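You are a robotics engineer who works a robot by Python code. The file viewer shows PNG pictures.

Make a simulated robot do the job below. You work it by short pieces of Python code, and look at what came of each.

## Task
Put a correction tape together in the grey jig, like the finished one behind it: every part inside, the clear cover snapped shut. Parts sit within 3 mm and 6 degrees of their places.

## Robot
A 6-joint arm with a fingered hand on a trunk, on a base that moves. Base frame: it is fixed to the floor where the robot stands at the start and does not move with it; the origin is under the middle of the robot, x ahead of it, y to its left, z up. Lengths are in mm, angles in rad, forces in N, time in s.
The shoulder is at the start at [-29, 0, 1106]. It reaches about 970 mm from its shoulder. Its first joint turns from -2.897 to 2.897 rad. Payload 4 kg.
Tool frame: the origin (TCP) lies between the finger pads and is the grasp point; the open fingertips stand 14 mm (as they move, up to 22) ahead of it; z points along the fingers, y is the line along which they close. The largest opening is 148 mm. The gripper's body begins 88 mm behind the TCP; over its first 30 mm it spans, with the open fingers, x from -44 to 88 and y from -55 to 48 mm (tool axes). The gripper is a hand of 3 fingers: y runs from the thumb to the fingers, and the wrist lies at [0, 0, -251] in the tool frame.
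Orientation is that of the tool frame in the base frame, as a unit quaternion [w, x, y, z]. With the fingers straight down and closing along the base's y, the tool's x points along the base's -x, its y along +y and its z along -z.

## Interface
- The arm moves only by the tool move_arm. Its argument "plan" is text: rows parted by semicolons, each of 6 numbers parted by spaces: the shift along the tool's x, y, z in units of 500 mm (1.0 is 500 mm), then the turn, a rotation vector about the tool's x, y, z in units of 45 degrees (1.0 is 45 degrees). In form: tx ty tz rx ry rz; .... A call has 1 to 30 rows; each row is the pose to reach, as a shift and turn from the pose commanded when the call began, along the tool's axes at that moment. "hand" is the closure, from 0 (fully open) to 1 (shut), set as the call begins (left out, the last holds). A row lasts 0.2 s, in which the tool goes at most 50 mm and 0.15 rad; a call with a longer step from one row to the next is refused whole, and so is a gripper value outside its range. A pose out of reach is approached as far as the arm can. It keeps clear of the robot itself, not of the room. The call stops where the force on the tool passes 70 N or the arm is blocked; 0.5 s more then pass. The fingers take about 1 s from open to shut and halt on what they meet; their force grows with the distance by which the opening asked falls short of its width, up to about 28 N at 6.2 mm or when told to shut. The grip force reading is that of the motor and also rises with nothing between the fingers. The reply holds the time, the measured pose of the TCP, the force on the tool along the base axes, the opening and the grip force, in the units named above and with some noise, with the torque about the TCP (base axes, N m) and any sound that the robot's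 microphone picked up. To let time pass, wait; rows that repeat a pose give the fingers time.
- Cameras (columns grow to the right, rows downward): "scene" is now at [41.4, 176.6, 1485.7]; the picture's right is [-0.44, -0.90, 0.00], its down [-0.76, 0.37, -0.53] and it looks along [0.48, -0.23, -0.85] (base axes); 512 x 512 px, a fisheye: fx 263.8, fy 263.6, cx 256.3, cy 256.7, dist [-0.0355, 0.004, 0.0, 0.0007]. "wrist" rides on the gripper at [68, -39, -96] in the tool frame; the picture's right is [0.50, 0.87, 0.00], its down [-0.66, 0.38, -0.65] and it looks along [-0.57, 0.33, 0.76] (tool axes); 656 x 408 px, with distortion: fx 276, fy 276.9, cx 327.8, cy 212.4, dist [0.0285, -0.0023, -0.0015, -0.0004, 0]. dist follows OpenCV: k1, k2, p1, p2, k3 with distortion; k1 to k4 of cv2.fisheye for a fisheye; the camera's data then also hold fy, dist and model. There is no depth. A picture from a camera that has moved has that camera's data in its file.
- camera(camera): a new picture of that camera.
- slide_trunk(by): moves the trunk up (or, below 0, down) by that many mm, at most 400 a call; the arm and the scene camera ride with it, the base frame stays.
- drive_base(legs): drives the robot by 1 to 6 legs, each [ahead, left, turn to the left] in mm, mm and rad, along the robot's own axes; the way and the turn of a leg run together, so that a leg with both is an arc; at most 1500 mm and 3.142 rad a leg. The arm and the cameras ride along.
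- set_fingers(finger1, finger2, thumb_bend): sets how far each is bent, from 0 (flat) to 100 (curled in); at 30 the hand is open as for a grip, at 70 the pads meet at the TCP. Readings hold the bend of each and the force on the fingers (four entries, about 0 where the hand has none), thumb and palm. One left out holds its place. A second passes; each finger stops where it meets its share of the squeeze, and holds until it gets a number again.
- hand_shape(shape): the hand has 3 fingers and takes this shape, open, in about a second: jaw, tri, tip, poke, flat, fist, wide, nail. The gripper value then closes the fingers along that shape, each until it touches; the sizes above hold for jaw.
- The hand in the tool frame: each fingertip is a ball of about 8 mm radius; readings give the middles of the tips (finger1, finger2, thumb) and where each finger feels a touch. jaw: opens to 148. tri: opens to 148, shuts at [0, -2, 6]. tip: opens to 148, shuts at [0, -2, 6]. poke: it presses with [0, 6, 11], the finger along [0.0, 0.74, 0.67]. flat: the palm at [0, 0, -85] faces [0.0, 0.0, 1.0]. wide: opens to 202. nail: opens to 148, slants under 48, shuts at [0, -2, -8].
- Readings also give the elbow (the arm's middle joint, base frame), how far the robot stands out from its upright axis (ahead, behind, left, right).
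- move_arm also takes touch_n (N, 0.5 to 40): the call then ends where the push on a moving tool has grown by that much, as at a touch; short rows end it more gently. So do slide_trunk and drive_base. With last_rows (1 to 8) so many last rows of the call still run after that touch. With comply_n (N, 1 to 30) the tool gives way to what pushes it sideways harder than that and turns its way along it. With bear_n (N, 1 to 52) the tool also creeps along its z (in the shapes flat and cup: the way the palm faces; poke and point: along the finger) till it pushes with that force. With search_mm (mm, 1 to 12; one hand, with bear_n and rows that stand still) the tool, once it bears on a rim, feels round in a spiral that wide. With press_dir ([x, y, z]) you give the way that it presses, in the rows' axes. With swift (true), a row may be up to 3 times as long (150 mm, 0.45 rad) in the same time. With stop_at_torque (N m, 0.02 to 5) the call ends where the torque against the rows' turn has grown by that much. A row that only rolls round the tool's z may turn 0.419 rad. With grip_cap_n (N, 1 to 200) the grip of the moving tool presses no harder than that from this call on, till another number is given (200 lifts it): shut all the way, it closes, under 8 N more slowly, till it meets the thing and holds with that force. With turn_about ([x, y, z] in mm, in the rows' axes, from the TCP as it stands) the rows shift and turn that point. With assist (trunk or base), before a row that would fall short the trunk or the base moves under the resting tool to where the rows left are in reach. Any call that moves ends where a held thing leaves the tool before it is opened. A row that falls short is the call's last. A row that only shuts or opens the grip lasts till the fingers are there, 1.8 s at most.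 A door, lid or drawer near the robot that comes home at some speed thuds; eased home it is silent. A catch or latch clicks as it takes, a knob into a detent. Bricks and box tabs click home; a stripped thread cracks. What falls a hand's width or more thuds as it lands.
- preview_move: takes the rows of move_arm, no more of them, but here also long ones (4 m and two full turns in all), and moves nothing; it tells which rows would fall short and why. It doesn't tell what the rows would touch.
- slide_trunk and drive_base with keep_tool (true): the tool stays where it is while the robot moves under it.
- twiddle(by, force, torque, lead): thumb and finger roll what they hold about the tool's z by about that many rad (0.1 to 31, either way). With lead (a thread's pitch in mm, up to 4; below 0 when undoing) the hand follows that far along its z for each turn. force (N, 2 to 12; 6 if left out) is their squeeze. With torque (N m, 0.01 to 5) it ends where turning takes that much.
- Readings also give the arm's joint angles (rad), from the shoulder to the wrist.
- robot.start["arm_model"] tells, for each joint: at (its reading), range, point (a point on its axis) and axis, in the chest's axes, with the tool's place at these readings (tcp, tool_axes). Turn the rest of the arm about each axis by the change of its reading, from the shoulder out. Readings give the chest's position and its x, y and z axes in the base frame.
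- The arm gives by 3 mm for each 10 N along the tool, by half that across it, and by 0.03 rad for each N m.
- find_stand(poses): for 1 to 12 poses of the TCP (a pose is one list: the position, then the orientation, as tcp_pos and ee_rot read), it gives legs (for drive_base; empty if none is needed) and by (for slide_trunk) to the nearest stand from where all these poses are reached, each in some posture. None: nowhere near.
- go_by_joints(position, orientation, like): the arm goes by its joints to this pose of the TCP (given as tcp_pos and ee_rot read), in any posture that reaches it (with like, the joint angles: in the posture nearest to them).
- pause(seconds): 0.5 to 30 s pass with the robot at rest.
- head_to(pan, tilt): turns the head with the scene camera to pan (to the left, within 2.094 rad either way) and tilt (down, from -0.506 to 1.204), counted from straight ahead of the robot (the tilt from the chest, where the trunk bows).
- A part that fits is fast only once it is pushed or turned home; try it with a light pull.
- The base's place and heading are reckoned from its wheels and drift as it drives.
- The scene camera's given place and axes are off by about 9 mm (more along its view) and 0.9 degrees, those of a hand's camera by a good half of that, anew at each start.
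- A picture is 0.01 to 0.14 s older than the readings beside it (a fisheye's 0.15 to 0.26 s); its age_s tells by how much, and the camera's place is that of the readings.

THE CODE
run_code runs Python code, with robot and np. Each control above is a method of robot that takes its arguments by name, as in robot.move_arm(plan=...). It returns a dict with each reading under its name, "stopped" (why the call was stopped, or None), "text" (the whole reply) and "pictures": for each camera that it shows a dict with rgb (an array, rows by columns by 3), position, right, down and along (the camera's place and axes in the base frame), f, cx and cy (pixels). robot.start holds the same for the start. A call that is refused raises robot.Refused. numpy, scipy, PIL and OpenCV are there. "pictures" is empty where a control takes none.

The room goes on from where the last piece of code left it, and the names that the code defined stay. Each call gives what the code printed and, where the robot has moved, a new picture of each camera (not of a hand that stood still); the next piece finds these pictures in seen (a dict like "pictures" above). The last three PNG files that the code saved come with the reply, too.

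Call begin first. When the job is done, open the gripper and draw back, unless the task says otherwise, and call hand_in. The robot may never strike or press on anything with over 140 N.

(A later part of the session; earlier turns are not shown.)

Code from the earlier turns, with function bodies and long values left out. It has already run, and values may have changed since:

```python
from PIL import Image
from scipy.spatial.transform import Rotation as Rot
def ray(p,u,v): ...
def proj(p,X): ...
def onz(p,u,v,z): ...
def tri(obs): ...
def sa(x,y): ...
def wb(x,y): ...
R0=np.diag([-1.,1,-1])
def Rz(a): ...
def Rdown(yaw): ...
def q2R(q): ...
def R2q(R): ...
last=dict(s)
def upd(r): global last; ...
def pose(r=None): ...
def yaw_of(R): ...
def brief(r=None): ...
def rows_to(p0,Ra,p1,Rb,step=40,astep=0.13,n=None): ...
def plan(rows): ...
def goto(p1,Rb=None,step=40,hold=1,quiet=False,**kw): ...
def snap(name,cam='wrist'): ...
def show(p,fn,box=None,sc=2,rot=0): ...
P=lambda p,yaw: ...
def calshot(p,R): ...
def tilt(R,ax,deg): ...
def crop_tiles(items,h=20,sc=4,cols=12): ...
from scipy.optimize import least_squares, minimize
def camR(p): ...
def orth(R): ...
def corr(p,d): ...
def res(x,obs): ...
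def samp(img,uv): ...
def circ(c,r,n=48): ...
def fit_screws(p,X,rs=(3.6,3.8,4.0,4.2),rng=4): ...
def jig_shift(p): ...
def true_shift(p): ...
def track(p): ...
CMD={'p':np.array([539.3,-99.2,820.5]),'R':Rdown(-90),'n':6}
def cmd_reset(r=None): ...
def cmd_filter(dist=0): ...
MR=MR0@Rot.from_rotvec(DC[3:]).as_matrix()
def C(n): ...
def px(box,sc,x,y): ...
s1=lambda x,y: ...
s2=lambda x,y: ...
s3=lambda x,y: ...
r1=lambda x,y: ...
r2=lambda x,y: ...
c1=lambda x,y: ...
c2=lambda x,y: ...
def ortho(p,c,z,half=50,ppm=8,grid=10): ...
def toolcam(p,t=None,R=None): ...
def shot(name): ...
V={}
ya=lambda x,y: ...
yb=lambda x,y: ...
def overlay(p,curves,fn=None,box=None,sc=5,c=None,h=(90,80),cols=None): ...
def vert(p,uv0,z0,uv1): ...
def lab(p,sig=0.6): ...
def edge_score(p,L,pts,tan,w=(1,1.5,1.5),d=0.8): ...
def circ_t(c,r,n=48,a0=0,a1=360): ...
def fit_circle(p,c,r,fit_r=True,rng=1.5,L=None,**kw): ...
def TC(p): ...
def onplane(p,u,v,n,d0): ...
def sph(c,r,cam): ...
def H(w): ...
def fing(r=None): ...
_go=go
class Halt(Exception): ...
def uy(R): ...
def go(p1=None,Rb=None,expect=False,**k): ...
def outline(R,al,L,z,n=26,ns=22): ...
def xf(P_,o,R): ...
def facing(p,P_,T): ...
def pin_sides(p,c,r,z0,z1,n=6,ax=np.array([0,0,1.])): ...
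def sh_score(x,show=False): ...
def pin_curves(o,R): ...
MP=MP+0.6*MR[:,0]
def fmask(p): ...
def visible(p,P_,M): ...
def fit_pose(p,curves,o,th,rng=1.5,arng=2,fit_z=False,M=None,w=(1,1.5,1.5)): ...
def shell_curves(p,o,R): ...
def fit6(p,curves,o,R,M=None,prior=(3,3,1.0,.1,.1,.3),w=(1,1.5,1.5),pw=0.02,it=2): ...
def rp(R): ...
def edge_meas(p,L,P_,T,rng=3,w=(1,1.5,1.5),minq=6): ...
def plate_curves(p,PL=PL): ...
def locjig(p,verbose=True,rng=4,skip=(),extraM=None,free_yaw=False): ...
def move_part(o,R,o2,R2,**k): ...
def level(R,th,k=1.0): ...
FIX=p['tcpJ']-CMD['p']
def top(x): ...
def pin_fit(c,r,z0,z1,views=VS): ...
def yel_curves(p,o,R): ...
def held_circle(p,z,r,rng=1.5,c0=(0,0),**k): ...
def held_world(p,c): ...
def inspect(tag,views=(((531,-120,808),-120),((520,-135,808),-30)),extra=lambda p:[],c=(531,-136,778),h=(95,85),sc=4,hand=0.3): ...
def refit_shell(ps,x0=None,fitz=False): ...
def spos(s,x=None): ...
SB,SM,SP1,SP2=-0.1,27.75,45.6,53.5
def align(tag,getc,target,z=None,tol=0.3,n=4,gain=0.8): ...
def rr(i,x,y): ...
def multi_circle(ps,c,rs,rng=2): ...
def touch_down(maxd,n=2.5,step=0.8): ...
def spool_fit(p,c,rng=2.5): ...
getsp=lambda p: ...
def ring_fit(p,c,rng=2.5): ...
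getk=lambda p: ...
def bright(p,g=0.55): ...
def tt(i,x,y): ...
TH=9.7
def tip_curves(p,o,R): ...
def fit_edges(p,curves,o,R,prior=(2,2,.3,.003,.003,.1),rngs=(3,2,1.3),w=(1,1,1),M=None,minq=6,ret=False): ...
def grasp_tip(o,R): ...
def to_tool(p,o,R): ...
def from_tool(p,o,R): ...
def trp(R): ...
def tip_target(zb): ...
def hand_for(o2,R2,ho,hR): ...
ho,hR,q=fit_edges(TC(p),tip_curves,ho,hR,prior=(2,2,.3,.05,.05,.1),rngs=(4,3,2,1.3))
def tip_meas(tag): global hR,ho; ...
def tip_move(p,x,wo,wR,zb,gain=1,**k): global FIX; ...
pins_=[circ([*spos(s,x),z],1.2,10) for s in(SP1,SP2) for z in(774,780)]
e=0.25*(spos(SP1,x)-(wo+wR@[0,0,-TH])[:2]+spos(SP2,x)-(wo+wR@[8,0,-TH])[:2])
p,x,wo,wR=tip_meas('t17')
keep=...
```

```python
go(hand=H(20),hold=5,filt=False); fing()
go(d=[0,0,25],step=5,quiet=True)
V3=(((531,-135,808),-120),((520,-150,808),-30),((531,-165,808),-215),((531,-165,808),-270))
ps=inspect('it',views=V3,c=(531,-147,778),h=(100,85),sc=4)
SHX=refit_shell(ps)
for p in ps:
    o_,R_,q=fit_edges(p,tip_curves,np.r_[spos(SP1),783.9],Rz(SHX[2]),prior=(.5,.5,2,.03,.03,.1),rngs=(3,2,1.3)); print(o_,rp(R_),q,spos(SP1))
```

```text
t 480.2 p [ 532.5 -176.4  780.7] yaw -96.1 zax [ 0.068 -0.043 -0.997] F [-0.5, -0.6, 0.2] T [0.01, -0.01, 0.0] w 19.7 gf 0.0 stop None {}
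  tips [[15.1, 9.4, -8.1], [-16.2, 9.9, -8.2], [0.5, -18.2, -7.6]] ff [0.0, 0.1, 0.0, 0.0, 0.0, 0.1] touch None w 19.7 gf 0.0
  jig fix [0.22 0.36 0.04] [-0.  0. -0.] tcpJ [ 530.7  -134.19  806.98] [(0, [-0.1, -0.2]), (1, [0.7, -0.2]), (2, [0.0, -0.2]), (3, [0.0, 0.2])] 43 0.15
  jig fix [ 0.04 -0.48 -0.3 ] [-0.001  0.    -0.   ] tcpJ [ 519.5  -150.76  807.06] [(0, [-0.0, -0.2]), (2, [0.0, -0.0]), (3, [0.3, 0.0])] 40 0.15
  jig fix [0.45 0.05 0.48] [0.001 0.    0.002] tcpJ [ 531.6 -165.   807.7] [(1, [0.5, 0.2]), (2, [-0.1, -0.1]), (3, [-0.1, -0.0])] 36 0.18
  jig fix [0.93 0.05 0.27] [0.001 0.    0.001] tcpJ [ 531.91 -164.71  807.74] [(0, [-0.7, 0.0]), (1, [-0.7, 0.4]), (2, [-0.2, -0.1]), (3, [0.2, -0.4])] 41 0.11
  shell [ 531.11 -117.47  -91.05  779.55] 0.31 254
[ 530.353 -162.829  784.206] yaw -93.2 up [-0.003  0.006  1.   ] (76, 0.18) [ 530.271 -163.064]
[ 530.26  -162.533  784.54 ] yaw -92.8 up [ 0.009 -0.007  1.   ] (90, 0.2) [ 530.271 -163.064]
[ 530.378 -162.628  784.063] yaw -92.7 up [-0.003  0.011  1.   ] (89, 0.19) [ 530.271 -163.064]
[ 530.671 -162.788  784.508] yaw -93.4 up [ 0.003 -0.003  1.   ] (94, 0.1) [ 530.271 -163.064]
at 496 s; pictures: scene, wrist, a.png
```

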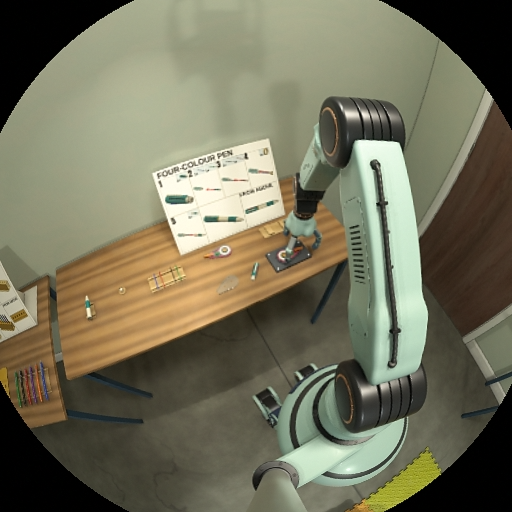

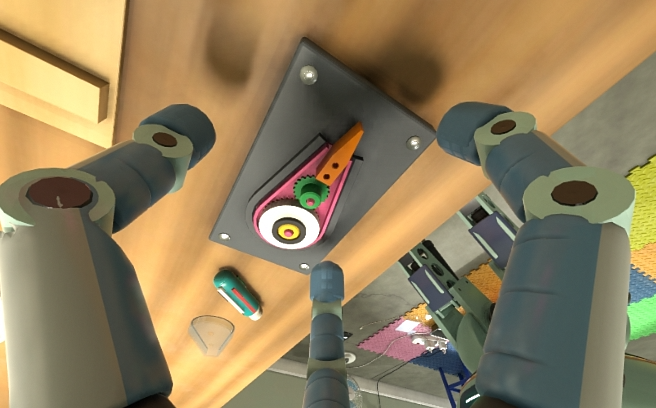

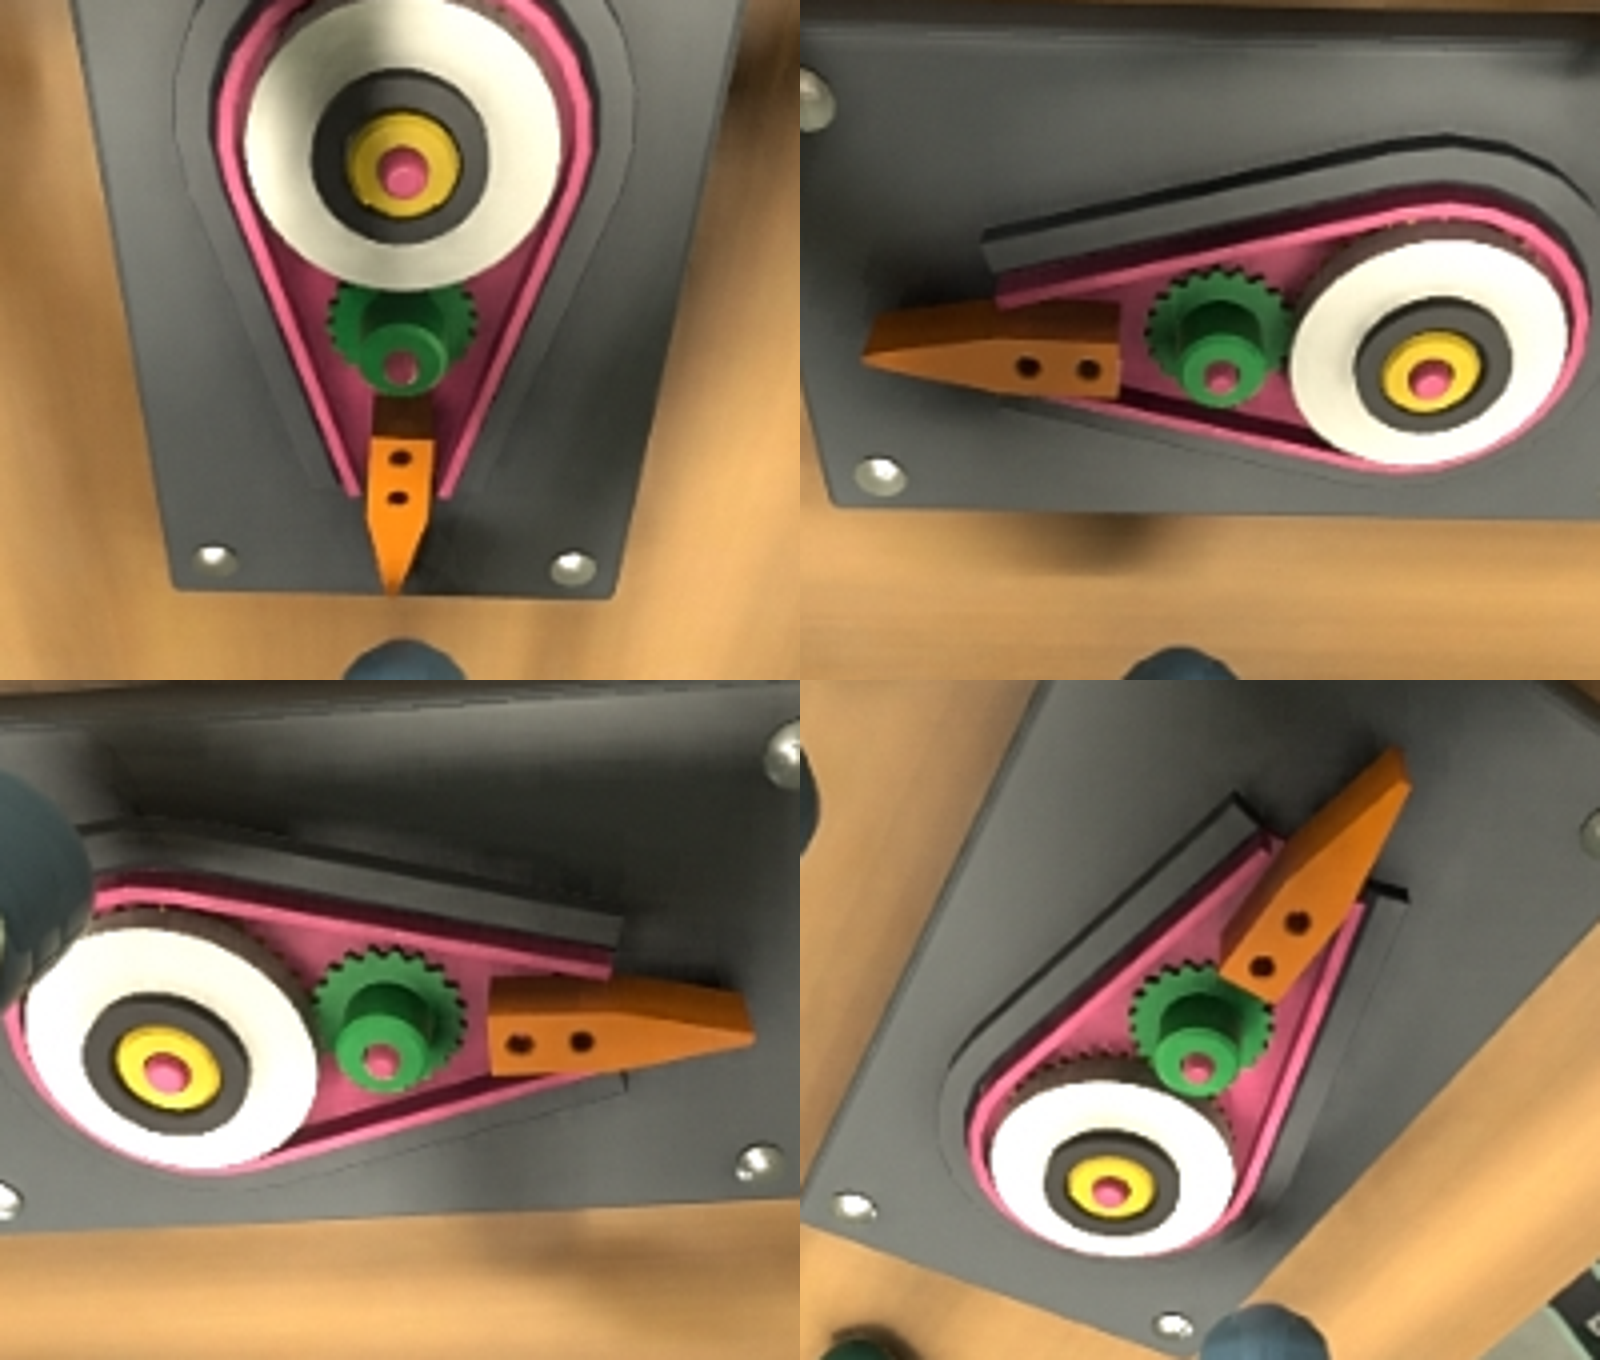

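```python
go([533,-20,830],-225,quiet=True)
for i,(pp,yaw) in enumerate([((533,88,800),-225),((533,88,800),-110),((533,88,800),-10)]):
    go(pp,yaw,hand=0.25,hold=3); shot('c%d'%i)
def con(p,c,h,sc):
    im=overlay(p,[],c=c,h=h,sc=sc).astype(float); lo,hi=np.percentile(im,[1,99],axis=(0,1)); return np.clip((im-lo)/(hi-lo)*255,0,255).astype(np.uint8)
ims=[con(V['c%d'%i],[531,90,766],(100,85),4) for i in range(3)]+[overlay(V['c1'],[],box=(228,120,428,290),sc=4)]
Image.fromarray(np.vstack([np.hstack(ims[:2]),np.hstack(ims[2:])])).save('a.png')
Image.fromarray(ortho(V['c1'],(535,40),768,half=70,ppm=6)).save('b.png')
for i in range(3): print(proj(V['c%d'%i],[531,90,766]))
```

```text
t 498.9 p [533.9  86.6 799.1] yaw 134.8 zax [ 0. -0. -1.] F [-1.0, 0.2, -0.8] T [-0.02, 0.0, 0.0] w 107.9 gf 0.1 stop None {}
t 502.7 p [532.6  88.  801.2] yaw -110.0 zax [ 0.002 -0.003 -1.   ] F [0.4, 0.6, -0.2] T [-0.03, 0.01, -0.02] w 107.9 gf 0.1 stop None {}
t 506.2 p [532.5  88.4 801.1] yaw -10.1 zax [ 0.002  0.002 -1.   ] F [0.4, 0.4, 0.1] T [0.01, -0.02, 0.03] w 107.9 gf 0.0 stop None {}
[[322.697 166.906]]
[[322.79  157.889]]
[[330.539 160.678]]
at 506 s; pictures: scene, wrist, a.png, b.png
```

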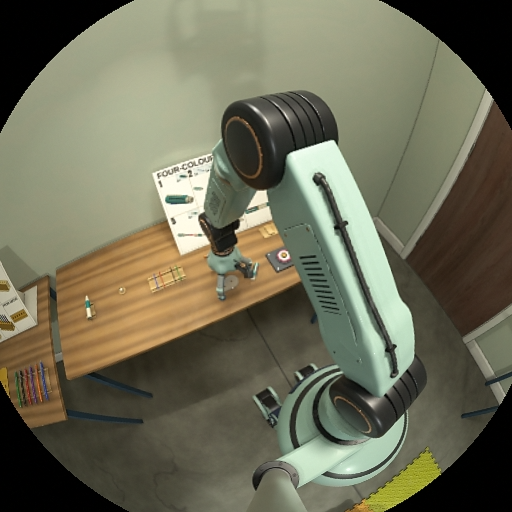

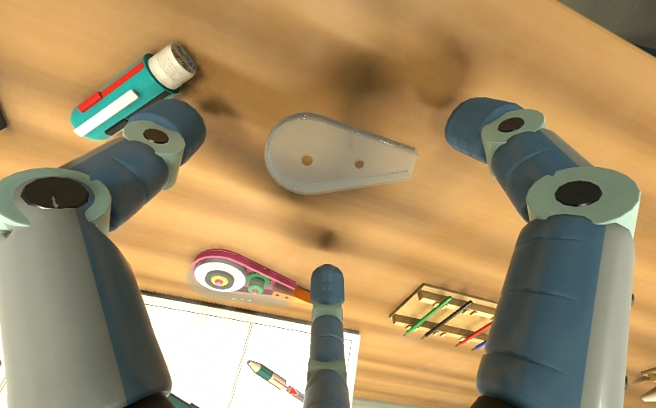

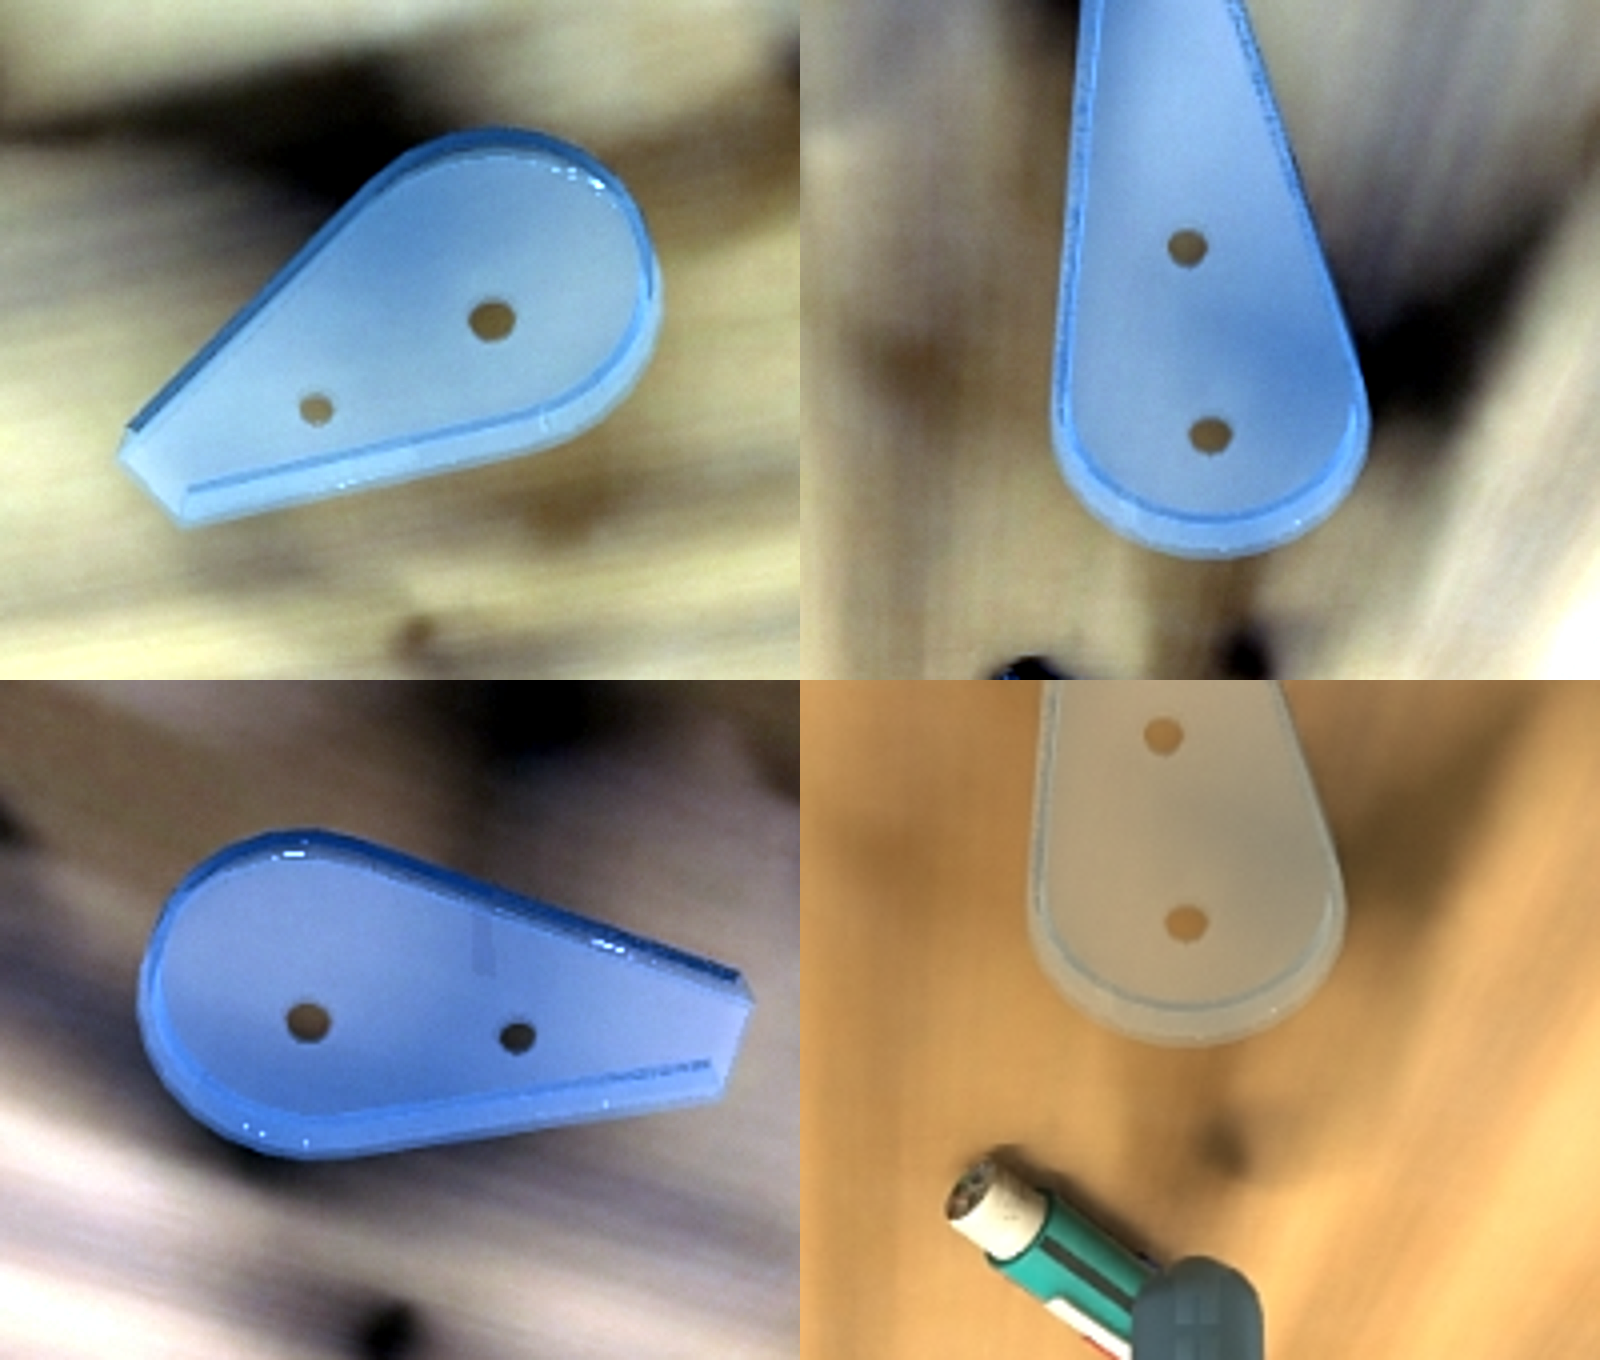

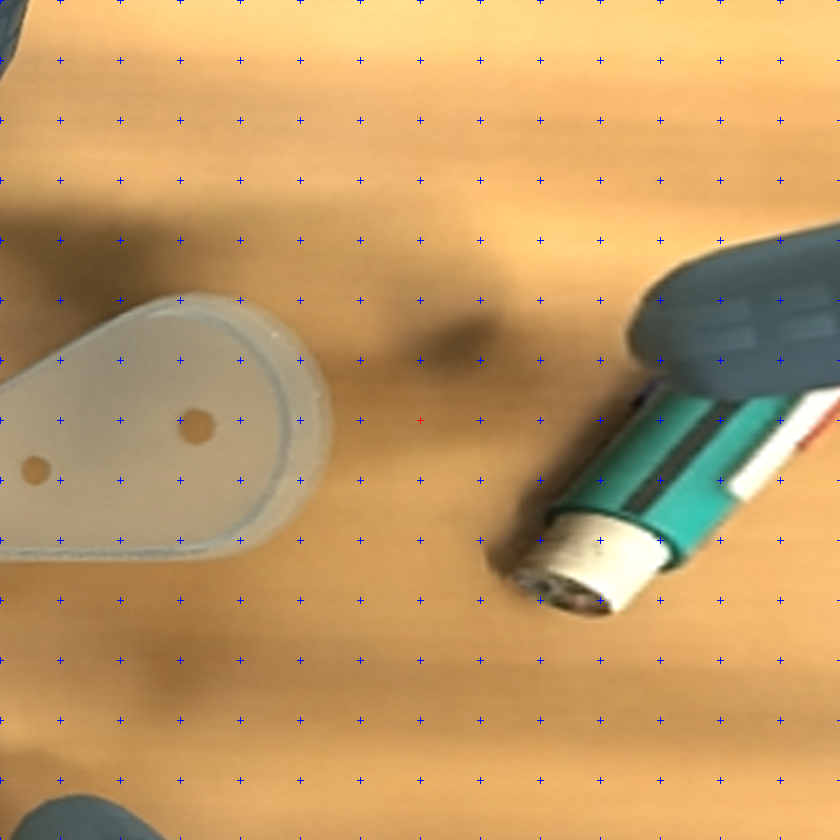

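```python
bxs=[(222,81),(222,72),(230,75)]
cc=lambda i,x,y:(V['c%d'%i],*px(bxs[i],4,x,y))
h1=tri([cc(0,492,321),cc(1,410,436),cc(2,308,343)]); h2=tri([cc(0,316,409),cc(1,387,248),cc(2,517,358)]); print(h1,h2)
CTH=np.degrees(np.arctan2(*(h2[0]-h1[0])[[1,0]])); print(CTH,np.linalg.norm(h2[0]-h1[0]))
CV=dict(R=22.45,al=14.95,H=7.8,d=27.8,r1=2.95,r2=2.4,L=57.6)
def cover_curves(p,o,R,cv=None,both=False):
    cv=cv or CV
    Pt,T=outline(cv['R'],cv['al'],56,0,n=30,ns=16); Pt,T=xf(Pt,o,R),T@R.T; fc=facing(p,Pt,T)
    P_=Pt-np.outer(fc*cv['H'],R[:,2]); Ps=[P_];Ts=[T]
    for s,r_ in ((0,cv['r1']),(cv['d'],cv['r2'])):
        a,b=circ_t([s,0,0],r_,14); Ps.append(xf(a,o,R)); Ts.append(b@R.T)
    w=(cv['R']-cv['L']*np.sin(np.radians(cv['al'])))/np.cos(np.radians(cv['al']))
    Ps.append(xf(np.c_[np.full(6,cv['L']),np.linspace(-w+2,w-2,6),np.zeros(6)],o,R)); Ts.append(np.tile(R[:,1],(6,1)))
    return np.vstack(Ps),np.vstack(Ts)
CS=[V['c%d'%i] for i in range(3)]; Lc=[lab(p) for p in CS]; Mc=[fmask(p) for p in CS]
keys=['R','al','H','r1','r2','L','d']; x=np.r_[h1[0],CTH,[CV[k] for k in keys],np.zeros(6)]
def ccv(x,i): return cover_curves(CS[i],x[:3]+np.r_[x[11+2*i:13+2*i],0],Rz(x[3]),dict(zip(keys,x[4:11])))
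for rg in (3,2,1.5,1.5):
    data=[]
    for i in range(3):
        P_,T=ccv(x,i); uv,nr,ok=edge_meas(CS[i],Lc[i],P_,T,rng=rg,w=(.2,1,1.5),minq=4); data.append((uv,nr,ok&visible(CS[i],P_,Mc[i])))
    s_=least_squares(lambda x:np.r_[np.concatenate([np.einsum('ij,ij->i',proj(CS[i],ccv(x,i)[0])-uv,nr)[ok] for i,(uv,nr,ok) in enumerate(data)]),x[11:]],x,loss='soft_l1',f_scale=.3); x=s_.x
print(x,np.std(s_.fun),len(s_.fun)); CV.update(zip(keys,x[4:11])); co,cR=x[:3].copy(),Rz(x[3])
Image.fromarray(np.hstack([overlay(CS[i],[ccv(x,i)[0]],c=[528,95,766],h=(90,70),sc=5) for i in (0,2)])).save('a.png')
```

```text
(array([533.502,  77.521, 768.821]), [0.3, 0.3, 0.1]) (array([526.285, 104.28 , 768.79 ]), [0.2, 0.2, 0.1])
105.09459370584565 27.71551081413632
[533.514  77.589 769.026 105.239  22.159  14.879   8.481   2.735   2.137  57.662  27.711  -0.291  -0.171   0.242   0.242   0.02   -0.04 ] 0.2660620224041038 287
at 506 s; pictures: a.png
```

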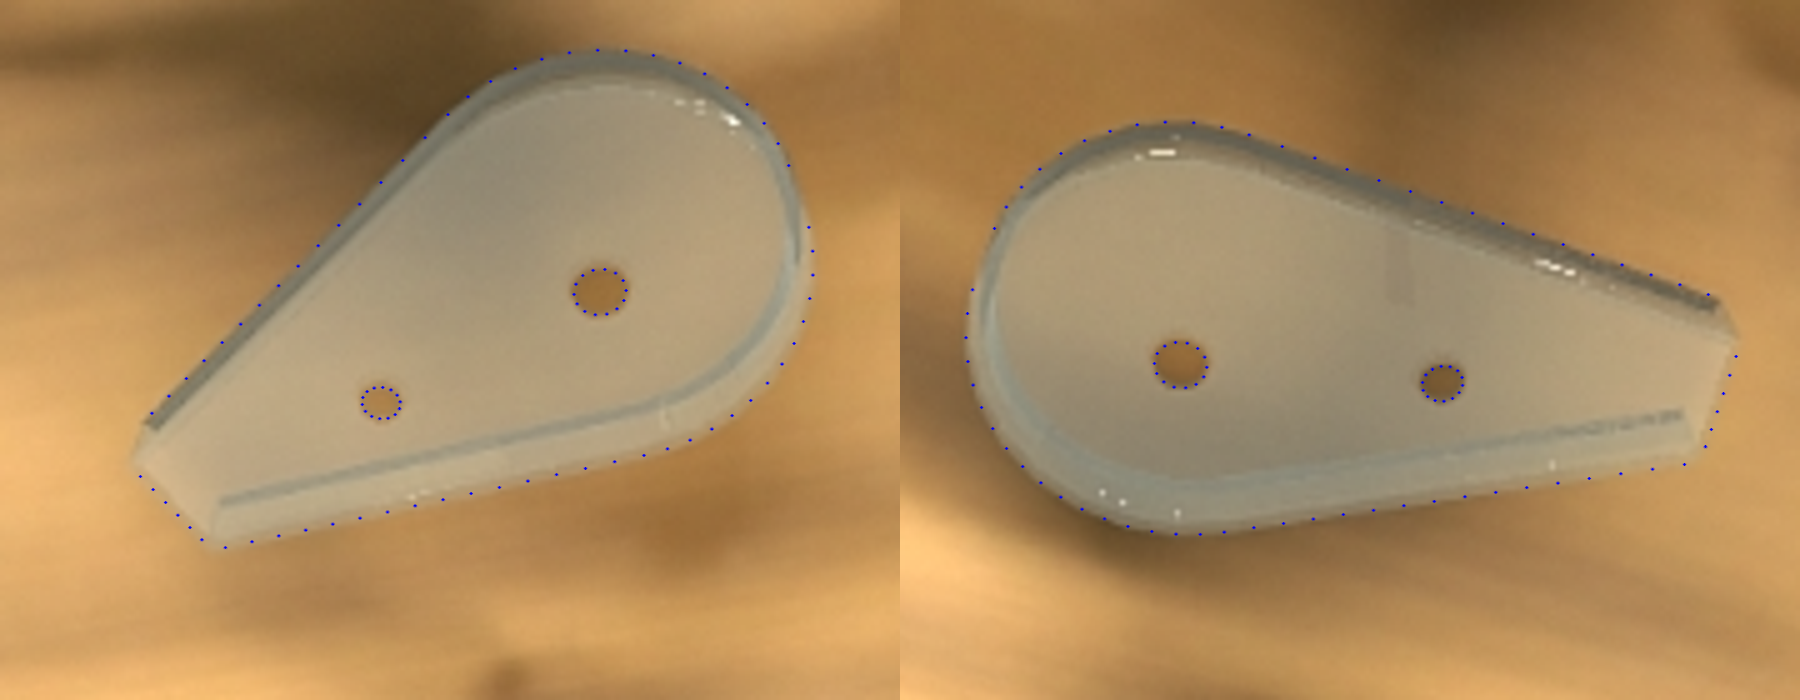

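```python
WC=(.2,1,1.5)
def cover_fit(p,o,R,prior=(2,2,.05,.003,.003,.05),rngs=(3,2,1.3)): return fit_edges(p,cover_curves,o,R,prior=prior,rngs=rngs,w=WC,minq=3.5)
def grasp_cov(o,R): return o+R@[0.8,0,0], np.degrees(np.arctan2(R[1,0],R[0,0]))+30-360
g,gy=grasp_cov(co,cR); print(g,gy)
go([g[0],g[1],800],gy,hand=H(49),quiet=True)
go([g[0],g[1],776],gy,step=6,hold=3); fing()
p=shot('c3'); co,cR,q=cover_fit(p,co,cR); print(co,rp(cR),q,to_tool(p,co,cR)[0],trp(to_tool(p,co,cR)[1]))
overlay(p,[cover_curves(p,co,cR)[0]],'a.png',box=(208,120,448,280),sc=5)
```

```text
[533.304  78.361 769.026] -224.76079162315864
t 514.6 p [533.9  76.5 774.2] yaw 135.5 zax [-0.005 -0.002 -1.   ] F [0.1, 0.4, 0.3] T [0.02, 0.01, 0.01] w 50.1 gf 0.0 stop None {}
  tips [[28.5, 15.9, -7.4], [-29.2, 17.4, -6.9], [0.1, -32.9, -6.4]] ff [0.1, 0.0, 0.0, 0.0, 0.0, 0.1] touch None w 50.1 gf 0.0
[533.214  77.217 769.052] yaw 105.0 up [ 0.002 -0.002  1.   ] (86, 0.39) [0.062 0.537 7.056] yaw -30.4 up [-0.002  0.002  1.   ]
a.png box (208, 120, 448, 280) sc 5
at 515 s; pictures: scene, wrist, a.png
```

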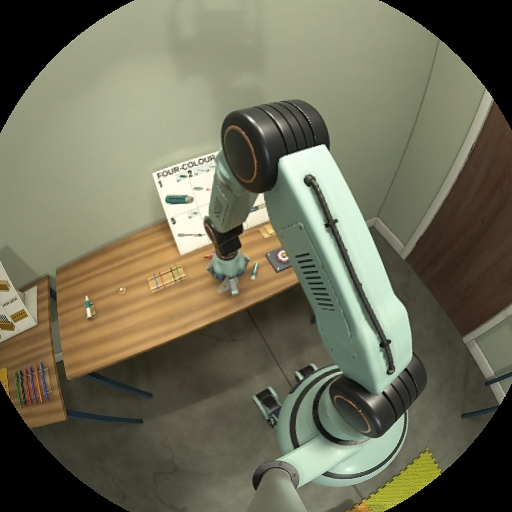

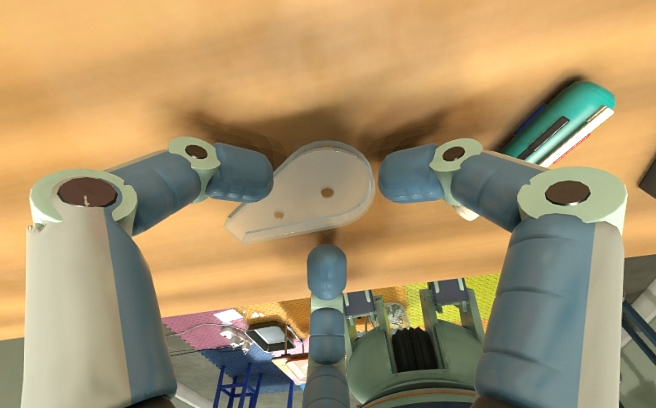

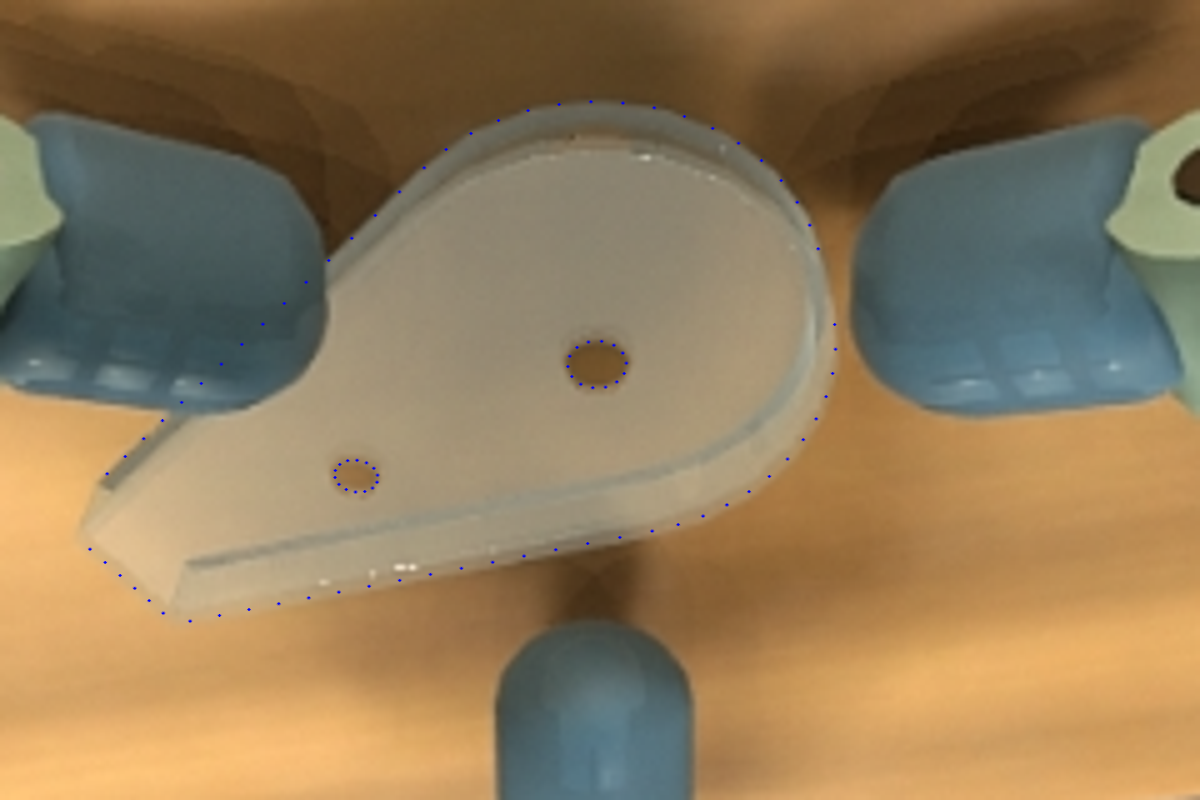

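```python
g,gy=grasp_cov(co,cR)
go([g[0],g[1],764.5],gy,step=3,touch_n=3,hold=0)
go(hand=H(44.5),hold=3,filt=False,quiet=True); fing()
touch_down(8,n=3,step=.6)
p=shot('c4'); ch,cH=to_tool(p,co,cR); ch,cH,q=cover_fit(TC(p),[ch[0],ch[1],-8.8],cH,prior=(2,2,.3,.003,.003,.05),rngs=(4,3,2,1.3)); print(ch,trp(cH),q)
go(hand=1.0,grip_cap_n=5,bear_n=3,hold=7); fing()
pa=shot('c5')
go(d=[0,0,4],step=2,filt=False); fing()
pb=shot('c6')
upd(robot.pause(seconds=8)); fing()
pc=shot('c7')
ims=[]
for q_ in (pa,pb,pc):
    ch,cH,q=cover_fit(TC(q_),ch,cH,prior=(2,2,1,.03,.03,.05)); print(ch,trp(cH),q)
    ims.append(overlay(TC(q_),[cover_curves(TC(q_),ch,cH)[0]],box=(208,145,408,285),sc=4))
ims.append(np.array(Image.fromarray(np.clip(np.abs(pb['rgb'].astype(int)-pc['rgb'])*4,0,255).astype(np.uint8)[145:285,208:408]).resize((800,560))))
Image.fromarray(np.vstack([np.hstack(ims[:2]),np.hstack(ims[2:])])).save('a.png')
```

```text
t 515.8 p [532.2  77.6 764.3] yaw 135.0 zax [-0.004 -0.    -1.   ] F [-1.1, -0.1, 1.1] T [0.0, -0.05, 0.02] w 50.1 gf 0.1 stop None {}
  tips [[23.9, 14.2, -9.1], [-24.1, 14.6, -8.0], [0.1, -30.4, -7.5]] ff [2.1, 1.3, 0.0, 0.0, 1.2, 0.1] touch [[20.3, 10.9, -3.9], [-20.8, 9.6, -1.9], [-4.3, -25.7, -3.3]] w 45.1 gf 1.4
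t 520.1 p [532.9  77.5 759.3] yaw 134.8 zax [-0.002  0.001 -1.   ] F [-0.6, -0.6, 1.1] T [0.0, 0.01, -0.05] w 45.3 gf 1.3 stop stopped in row 11: the force on the tool changed by as much as was asked; the commanded pose now lies on the row's line, as far along as the tool got {}
  >> ["stopped in row 11: the force on the tool changed by as much as was asked; the commanded pose now lies on the row's line, as far along as the tool got"]
  tips [[25.3, 14.6, -8.2], [-25.5, 14.8, -8.1], [0.1, -32.2, -7.4]] ff [1.2, 1.7, 0.0, 0.0, 1.6, 0.0] touch [[18.9, 9.8, -7.5], [-20.1, 10.0, -8.7], [-1.4, -24.6, -7.9]] w 45.3 gf 1.3
[ 0.26  -1.498 -8.668] yaw -29.2 up [-0.002  0.002  1.   ] (38, 0.15)
t 522.6 p [532.9  77.4 758.8] yaw 135.0 zax [-0.002  0.001 -1.   ] F [-0.7, -0.4, 3.1] T [0.03, 0.01, -0.03] w 44.8 gf 4.7 stop None {}
  tips [[24.3, 13.7, -9.1], [-23.9, 14.0, -8.8], [0.5, -30.6, -7.2]] ff [3.6, 4.1, 0.0, 0.0, 4.8, 0.1] touch [[19.1, 10.3, -9.1], [-19.4, 10.3, -8.7], [-1.9, -25.6, -5.7]] w 44.8 gf 4.7
t 523.3 p [533.3  79.5 762.6] yaw 135.0 zax [ 0. -0. -1.] F [-0.6, -0.2, 0.1] T [-0.02, -0.01, 0.0] w 44.6 gf 5.0 stop None {}
  tips [[24.3, 13.7, -9.1], [-23.9, 14.0, -8.8], [0.5, -30.6, -7.2]] ff [3.2, 4.1, 0.0, 0.0, 4.0, 0.1] touch [[19.3, 9.8, -8.3], [-19.6, 9.4, -7.8], [-2.1, -26.4, -7.8]] w 44.6 gf 5.0
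  tips [[23.8, 14.5, -8.0], [-23.8, 15.4, -8.2], [0.5, -30.6, -7.2]] ff [3.1, 4.0, 0.0, 0.0, 4.3, 0.0] touch [[19.5, 9.8, -7.8], [-20.8, 9.4, -6.7], [-0.7, -24.6, -6.7]] w 44.6 gf 4.8
[-0.316 -1.633 -8.551] yaw -29.3 up [-0.     0.017  1.   ] (39, 0.16)
[ 0.186 -2.01  -8.235] yaw -28.9 up [-0.001  0.015  1.   ] (39, 0.24)
[ 0.048 -1.607 -7.572] yaw -28.5 up [0.007 0.027 1.   ] (38, 0.19)
at 531 s; pictures: scene, wrist, a.png
```

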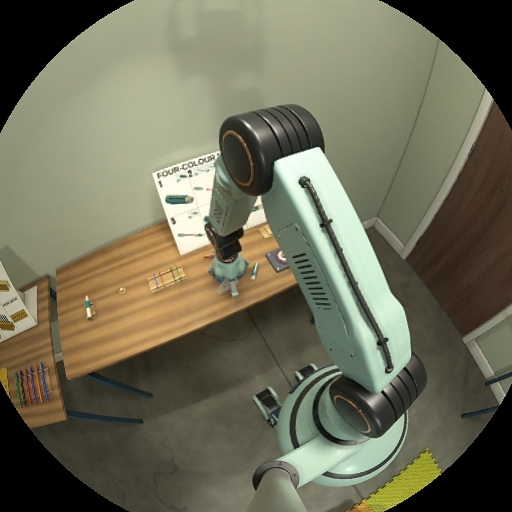

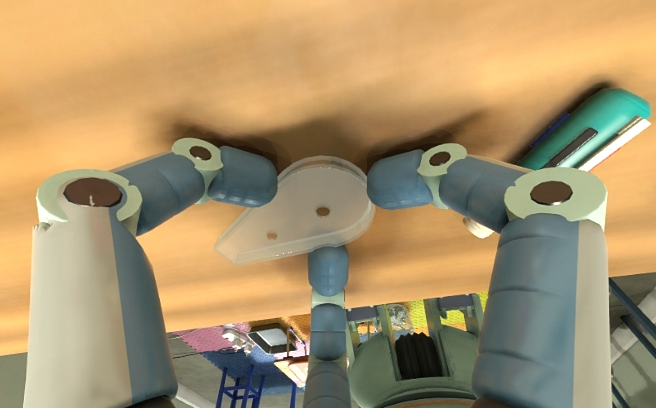

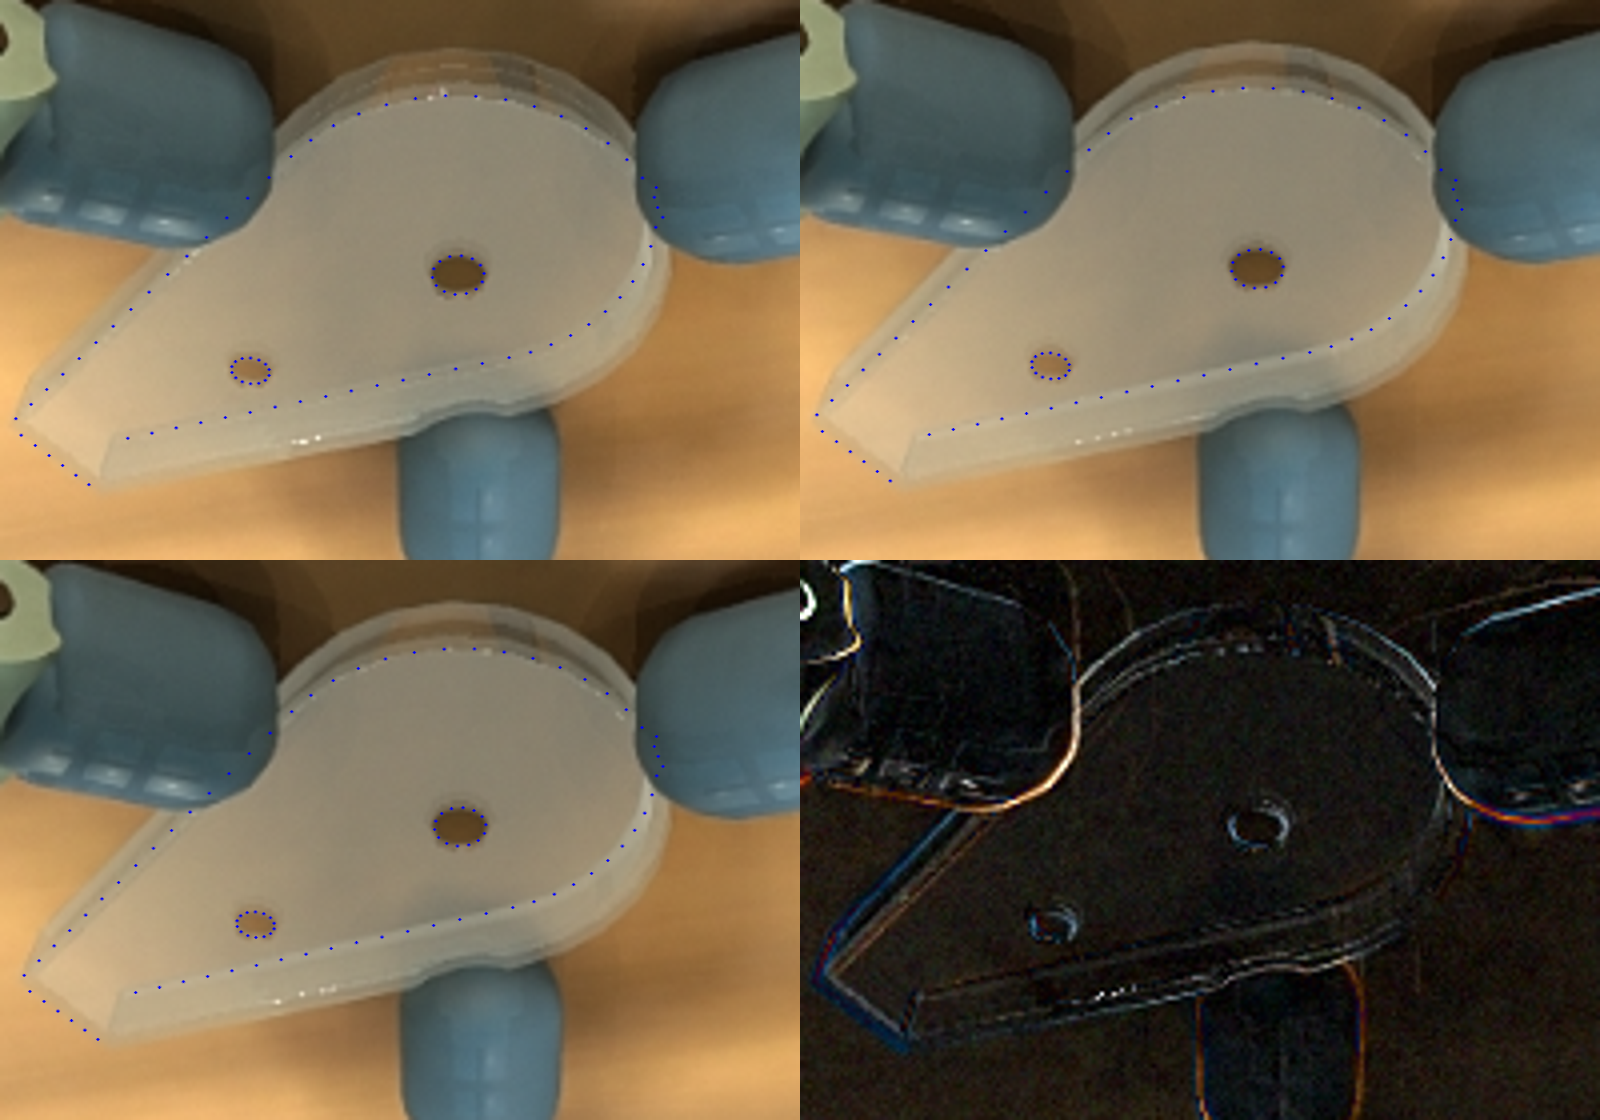

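```python
def TCU(p):
    q=dict(p); q['position']=R0@MP; q['right'],q['down'],q['along']=(R0@MR).T; return q
def cov_held(p,o,R,prior=(2,2,1,.03,.03,.05),**k):
    o2,R2,q=cover_fit(TCU(p),R0@o,R0@R,prior=prior,**k); return R0@o2,R0@R2,q
a_,b_=np.array([0.26,-1.5,-8.7]),R0@Rz(-29.2)
for n in ('c4','c5','c6','c7'):
    a_,b_,q=cov_held(V[n],a_,b_); print(n,a_,trp(b_),q)
ch,cH=a_,b_
go([528,115,CMD['p'][2]+0.5],n=3,hold=0,quiet=True,filt=False)
_go([528,115,CMD['p'][2]],Rdown(-140),hold=0,quiet=True,filt=False)
go([528,115,CMD['p'][2]],-62,filt=False); fing()
p=shot('c8'); ch,cH,q=cov_held(p,ch,cH); print(ch,trp(cH),q)
overlay(TCU(p),[cover_curves(TCU(p),R0@ch,R0@cH)[0]],'a.png',box=(208,145,408,285),sc=5)
```

```text
c4 [ 0.173 -1.468 -8.67 ] yaw -29.3 up [-0.007 -0.012  1.   ] (75, 0.11)
c5 [-0.029 -1.784 -9.106] yaw -29.1 up [-0.01  -0.015  1.   ] (72, 0.17)
c6 [-0.086 -1.973 -8.164] yaw -28.8 up [-0.02  -0.022  1.   ] (79, 0.18)
c7 [-0.159 -1.519 -7.52 ] yaw -28.5 up [-0.016 -0.018  1.   ] (78, 0.19)
t 537.7 p [528.  115.8 762.8] yaw -62.0 zax [ 0.005  0.001 -1.   ] F [-0.2, 0.6, -0.1] T [0.02, 0.0, 0.0] w 44.4 gf 4.9 stop None {}
  tips [[23.8, 14.5, -8.0], [-24.3, 14.7, -8.2], [0.5, -30.6, -7.2]] ff [2.7, 4.1, 0.0, 0.1, 4.4, 0.1] touch [[19.1, 10.9, -7.0], [-19.9, 10.2, -6.8], [-2.5, -25.6, -6.7]] w 44.4 gf 4.9
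[-0.208 -1.454 -7.292] yaw -29.1 up [-0.    -0.001  1.   ] (77, 0.11)
a.png box (208, 145, 408, 285) sc 5
at 538 s; pictures: scene, wrist, a.png
```

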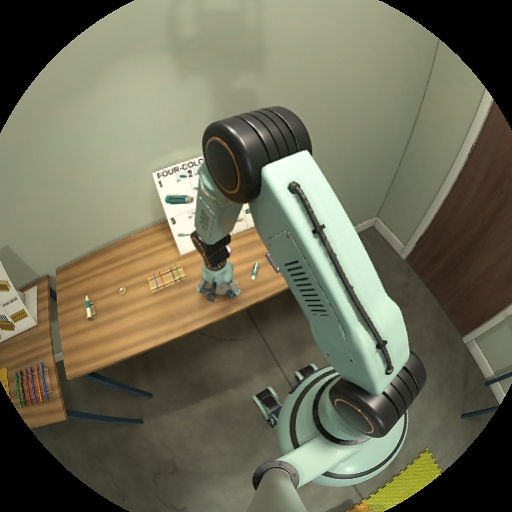

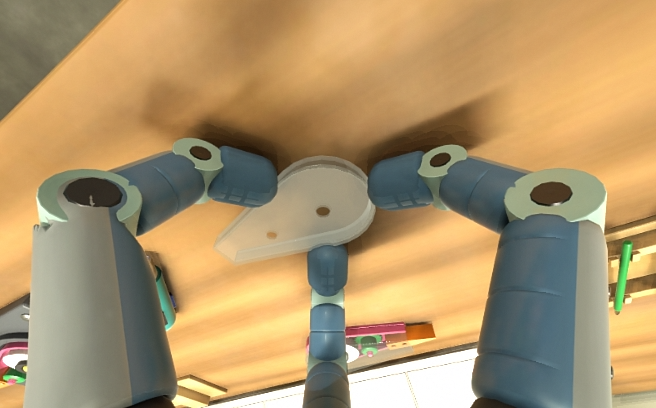

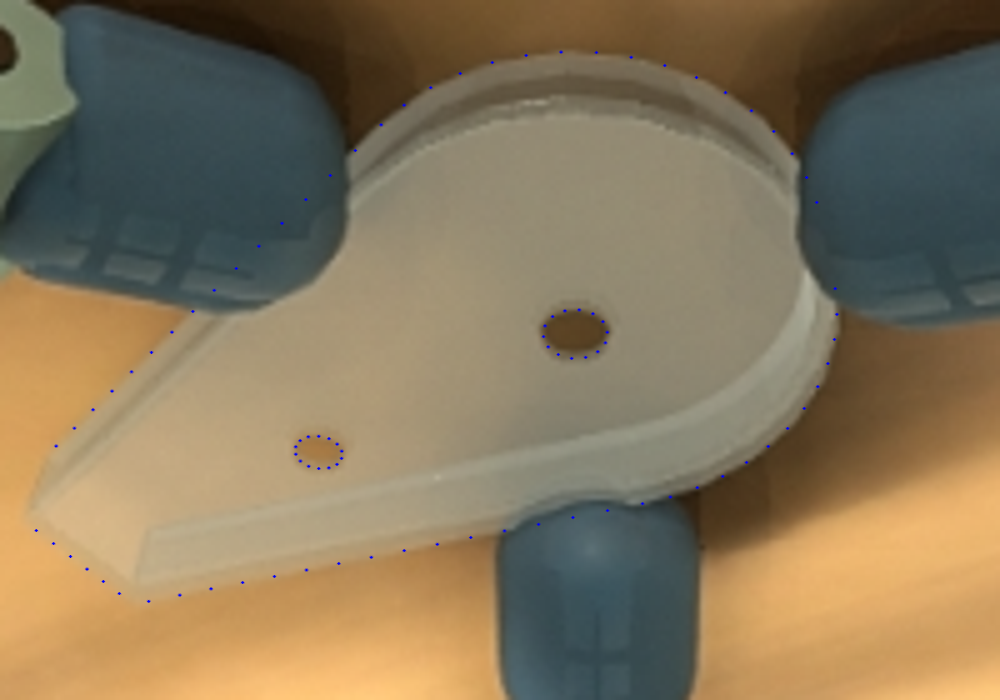

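```python
touch_down(5,n=2.5,step=.6)
go(hand=H(48),hold=3,filt=False,quiet=True); fing()
go(hand=H(46),bear_n=3,hold=5,quiet=True); fing()
go(hand=1.0,grip_cap_n=4,bear_n=3,hold=6); fing()
p=shot('c9'); ch,cH,q=cov_held(p,[0,-1.5,-9],cH); print(ch,trp(cH),q)
if ch[2]>-8.2 or last['gripper_width']<40: raise Halt('poor grip')
def cov_target(zt,x=None):
    x=SHX if x is None else x; return np.r_[spos(SB,x),zt],Rz(x[2])
t_,Rt_=hand_for(*cov_target(801),ch,cH); print(t_,yaw_of(Rt_))
go([529,100,790],-62,n=4,hold=0,quiet=True,filt=False)
go(t_,yaw_of(Rt_),n=9); fing()
p=locjig(shot('c10')); ch,cH,q=cov_held(p,ch,cH); print(ch,trp(cH),q)
wo,wR=from_tool(p,ch,cH); print(wo,rp(wR),cov_target(801)[0],SHX[2])
overlay(p,[cover_curves(p,wo,wR)[0],top(SHX)[0]],'a.png',box=(208,115,428,285),sc=5)
```

```text
t 540.0 p [528.2 115.8 760.1] yaw -62.2 zax [ 0.004 -0.    -1.   ] F [0.7, -1.0, 1.8] T [-0.03, -0.03, 0.02] w 44.7 gf 4.9 stop stopped in row 9: the force on the tool changed by as much as was asked; the commanded pose now lies on the row's line, as far along as the tool got {}
  >> ["stopped in row 9: the force on the tool changed by as much as was asked; the commanded pose now lies on the row's line, as far along as the tool got"]
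  tips [[23.9, 14.7, -9.4], [-23.9, 14.7, -7.3], [0.5, -30.6, -7.2]] ff [2.4, 4.0, 0.1, 0.1, 4.2, 0.0] touch [[19.2, 9.7, -8.8], [-19.9, 10.9, -7.7], [-2.5, -24.5, -7.6]] w 44.7 gf 4.9
  tips [[26.3, 14.7, -9.5], [-25.4, 16.1, -7.3], [0.3, -32.2, -8.2]] ff [0.0, 0.4, 0.0, 0.0, 2.8, 0.0] touch [None, [-19.7, 10.1, -8.3], [0.5, -26.4, -0.6]] w 46.7 gf 0.1
  tips [[25.1, 15.2, -9.6], [-25.0, 14.8, -9.0], [-0.2, -31.5, -8.9]] ff [1.2, 3.1, 0.0, 0.1, 1.6, 0.0] touch [[21.1, 10.2, -5.7], [-20.0, 9.9, -4.8], [-1.8, -25.2, -9.5]] w 45.8 gf 0.0
t 544.0 p [528.3 115.8 759.7] yaw -62.2 zax [ 0.003 -0.002 -1.   ] F [0.2, -0.4, 3.0] T [-0.04, 0.08, 0.01] w 44.9 gf 3.7 stop None {}
  tips [[24.3, 14.2, -9.1], [-24.1, 14.0, -9.0], [0.0, -30.7, -8.0]] ff [2.4, 4.1, 0.0, 0.1, 5.4, 0.0] touch [[19.4, 10.0, -9.1], [-20.3, 10.7, -7.0], [-1.1, -26.6, -4.5]] w 44.9 gf 3.7
[-0.13  -1.843 -9.136] yaw -28.7 up [-0.01  -0.018  1.   ] (74, 0.13)
[ 532.491 -116.399  791.833] -62.352341277456155
t 547.8 p [ 532.6 -115.6  790.5] yaw -62.7 zax [ 0.001 -0.003 -1.   ] F [-0.2, 0.2, -0.3] T [0.01, -0.01, -0.02] w 44.6 gf 3.6 stop None {}
  tips [[25.4, 14.0, -8.4], [-24.8, 14.5, -7.7], [0.2, -30.9, -9.4]] ff [1.7, 3.0, 0.1, 0.0, 3.5, 0.1] touch [[18.9, 9.2, -7.8], [-19.5, 10.6, -8.6], [-1.2, -26.3, -7.6]] w 44.6 gf 3.6
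  jig fix [ 0.17 -0.64 -1.02] [0.    0.001 0.001] tcpJ [ 532.33 -116.65  790.42] [(1, [0.1, -0.7]), (2, [0.1, 0.0])] 29 0.19
[-0.074 -1.895 -8.457] yaw -28.5 up [-0.013 -0.013  1.   ] (64, 0.17)
[ 530.68  -117.56   798.886] yaw -91.1 up [-0.017  0.009  1.   ] [ 531.11  -117.372  801.   ] -91.05115539213391
a.png box (208, 115, 428, 285) sc 5
at 548 s; pictures: scene, wrist, a.png
```

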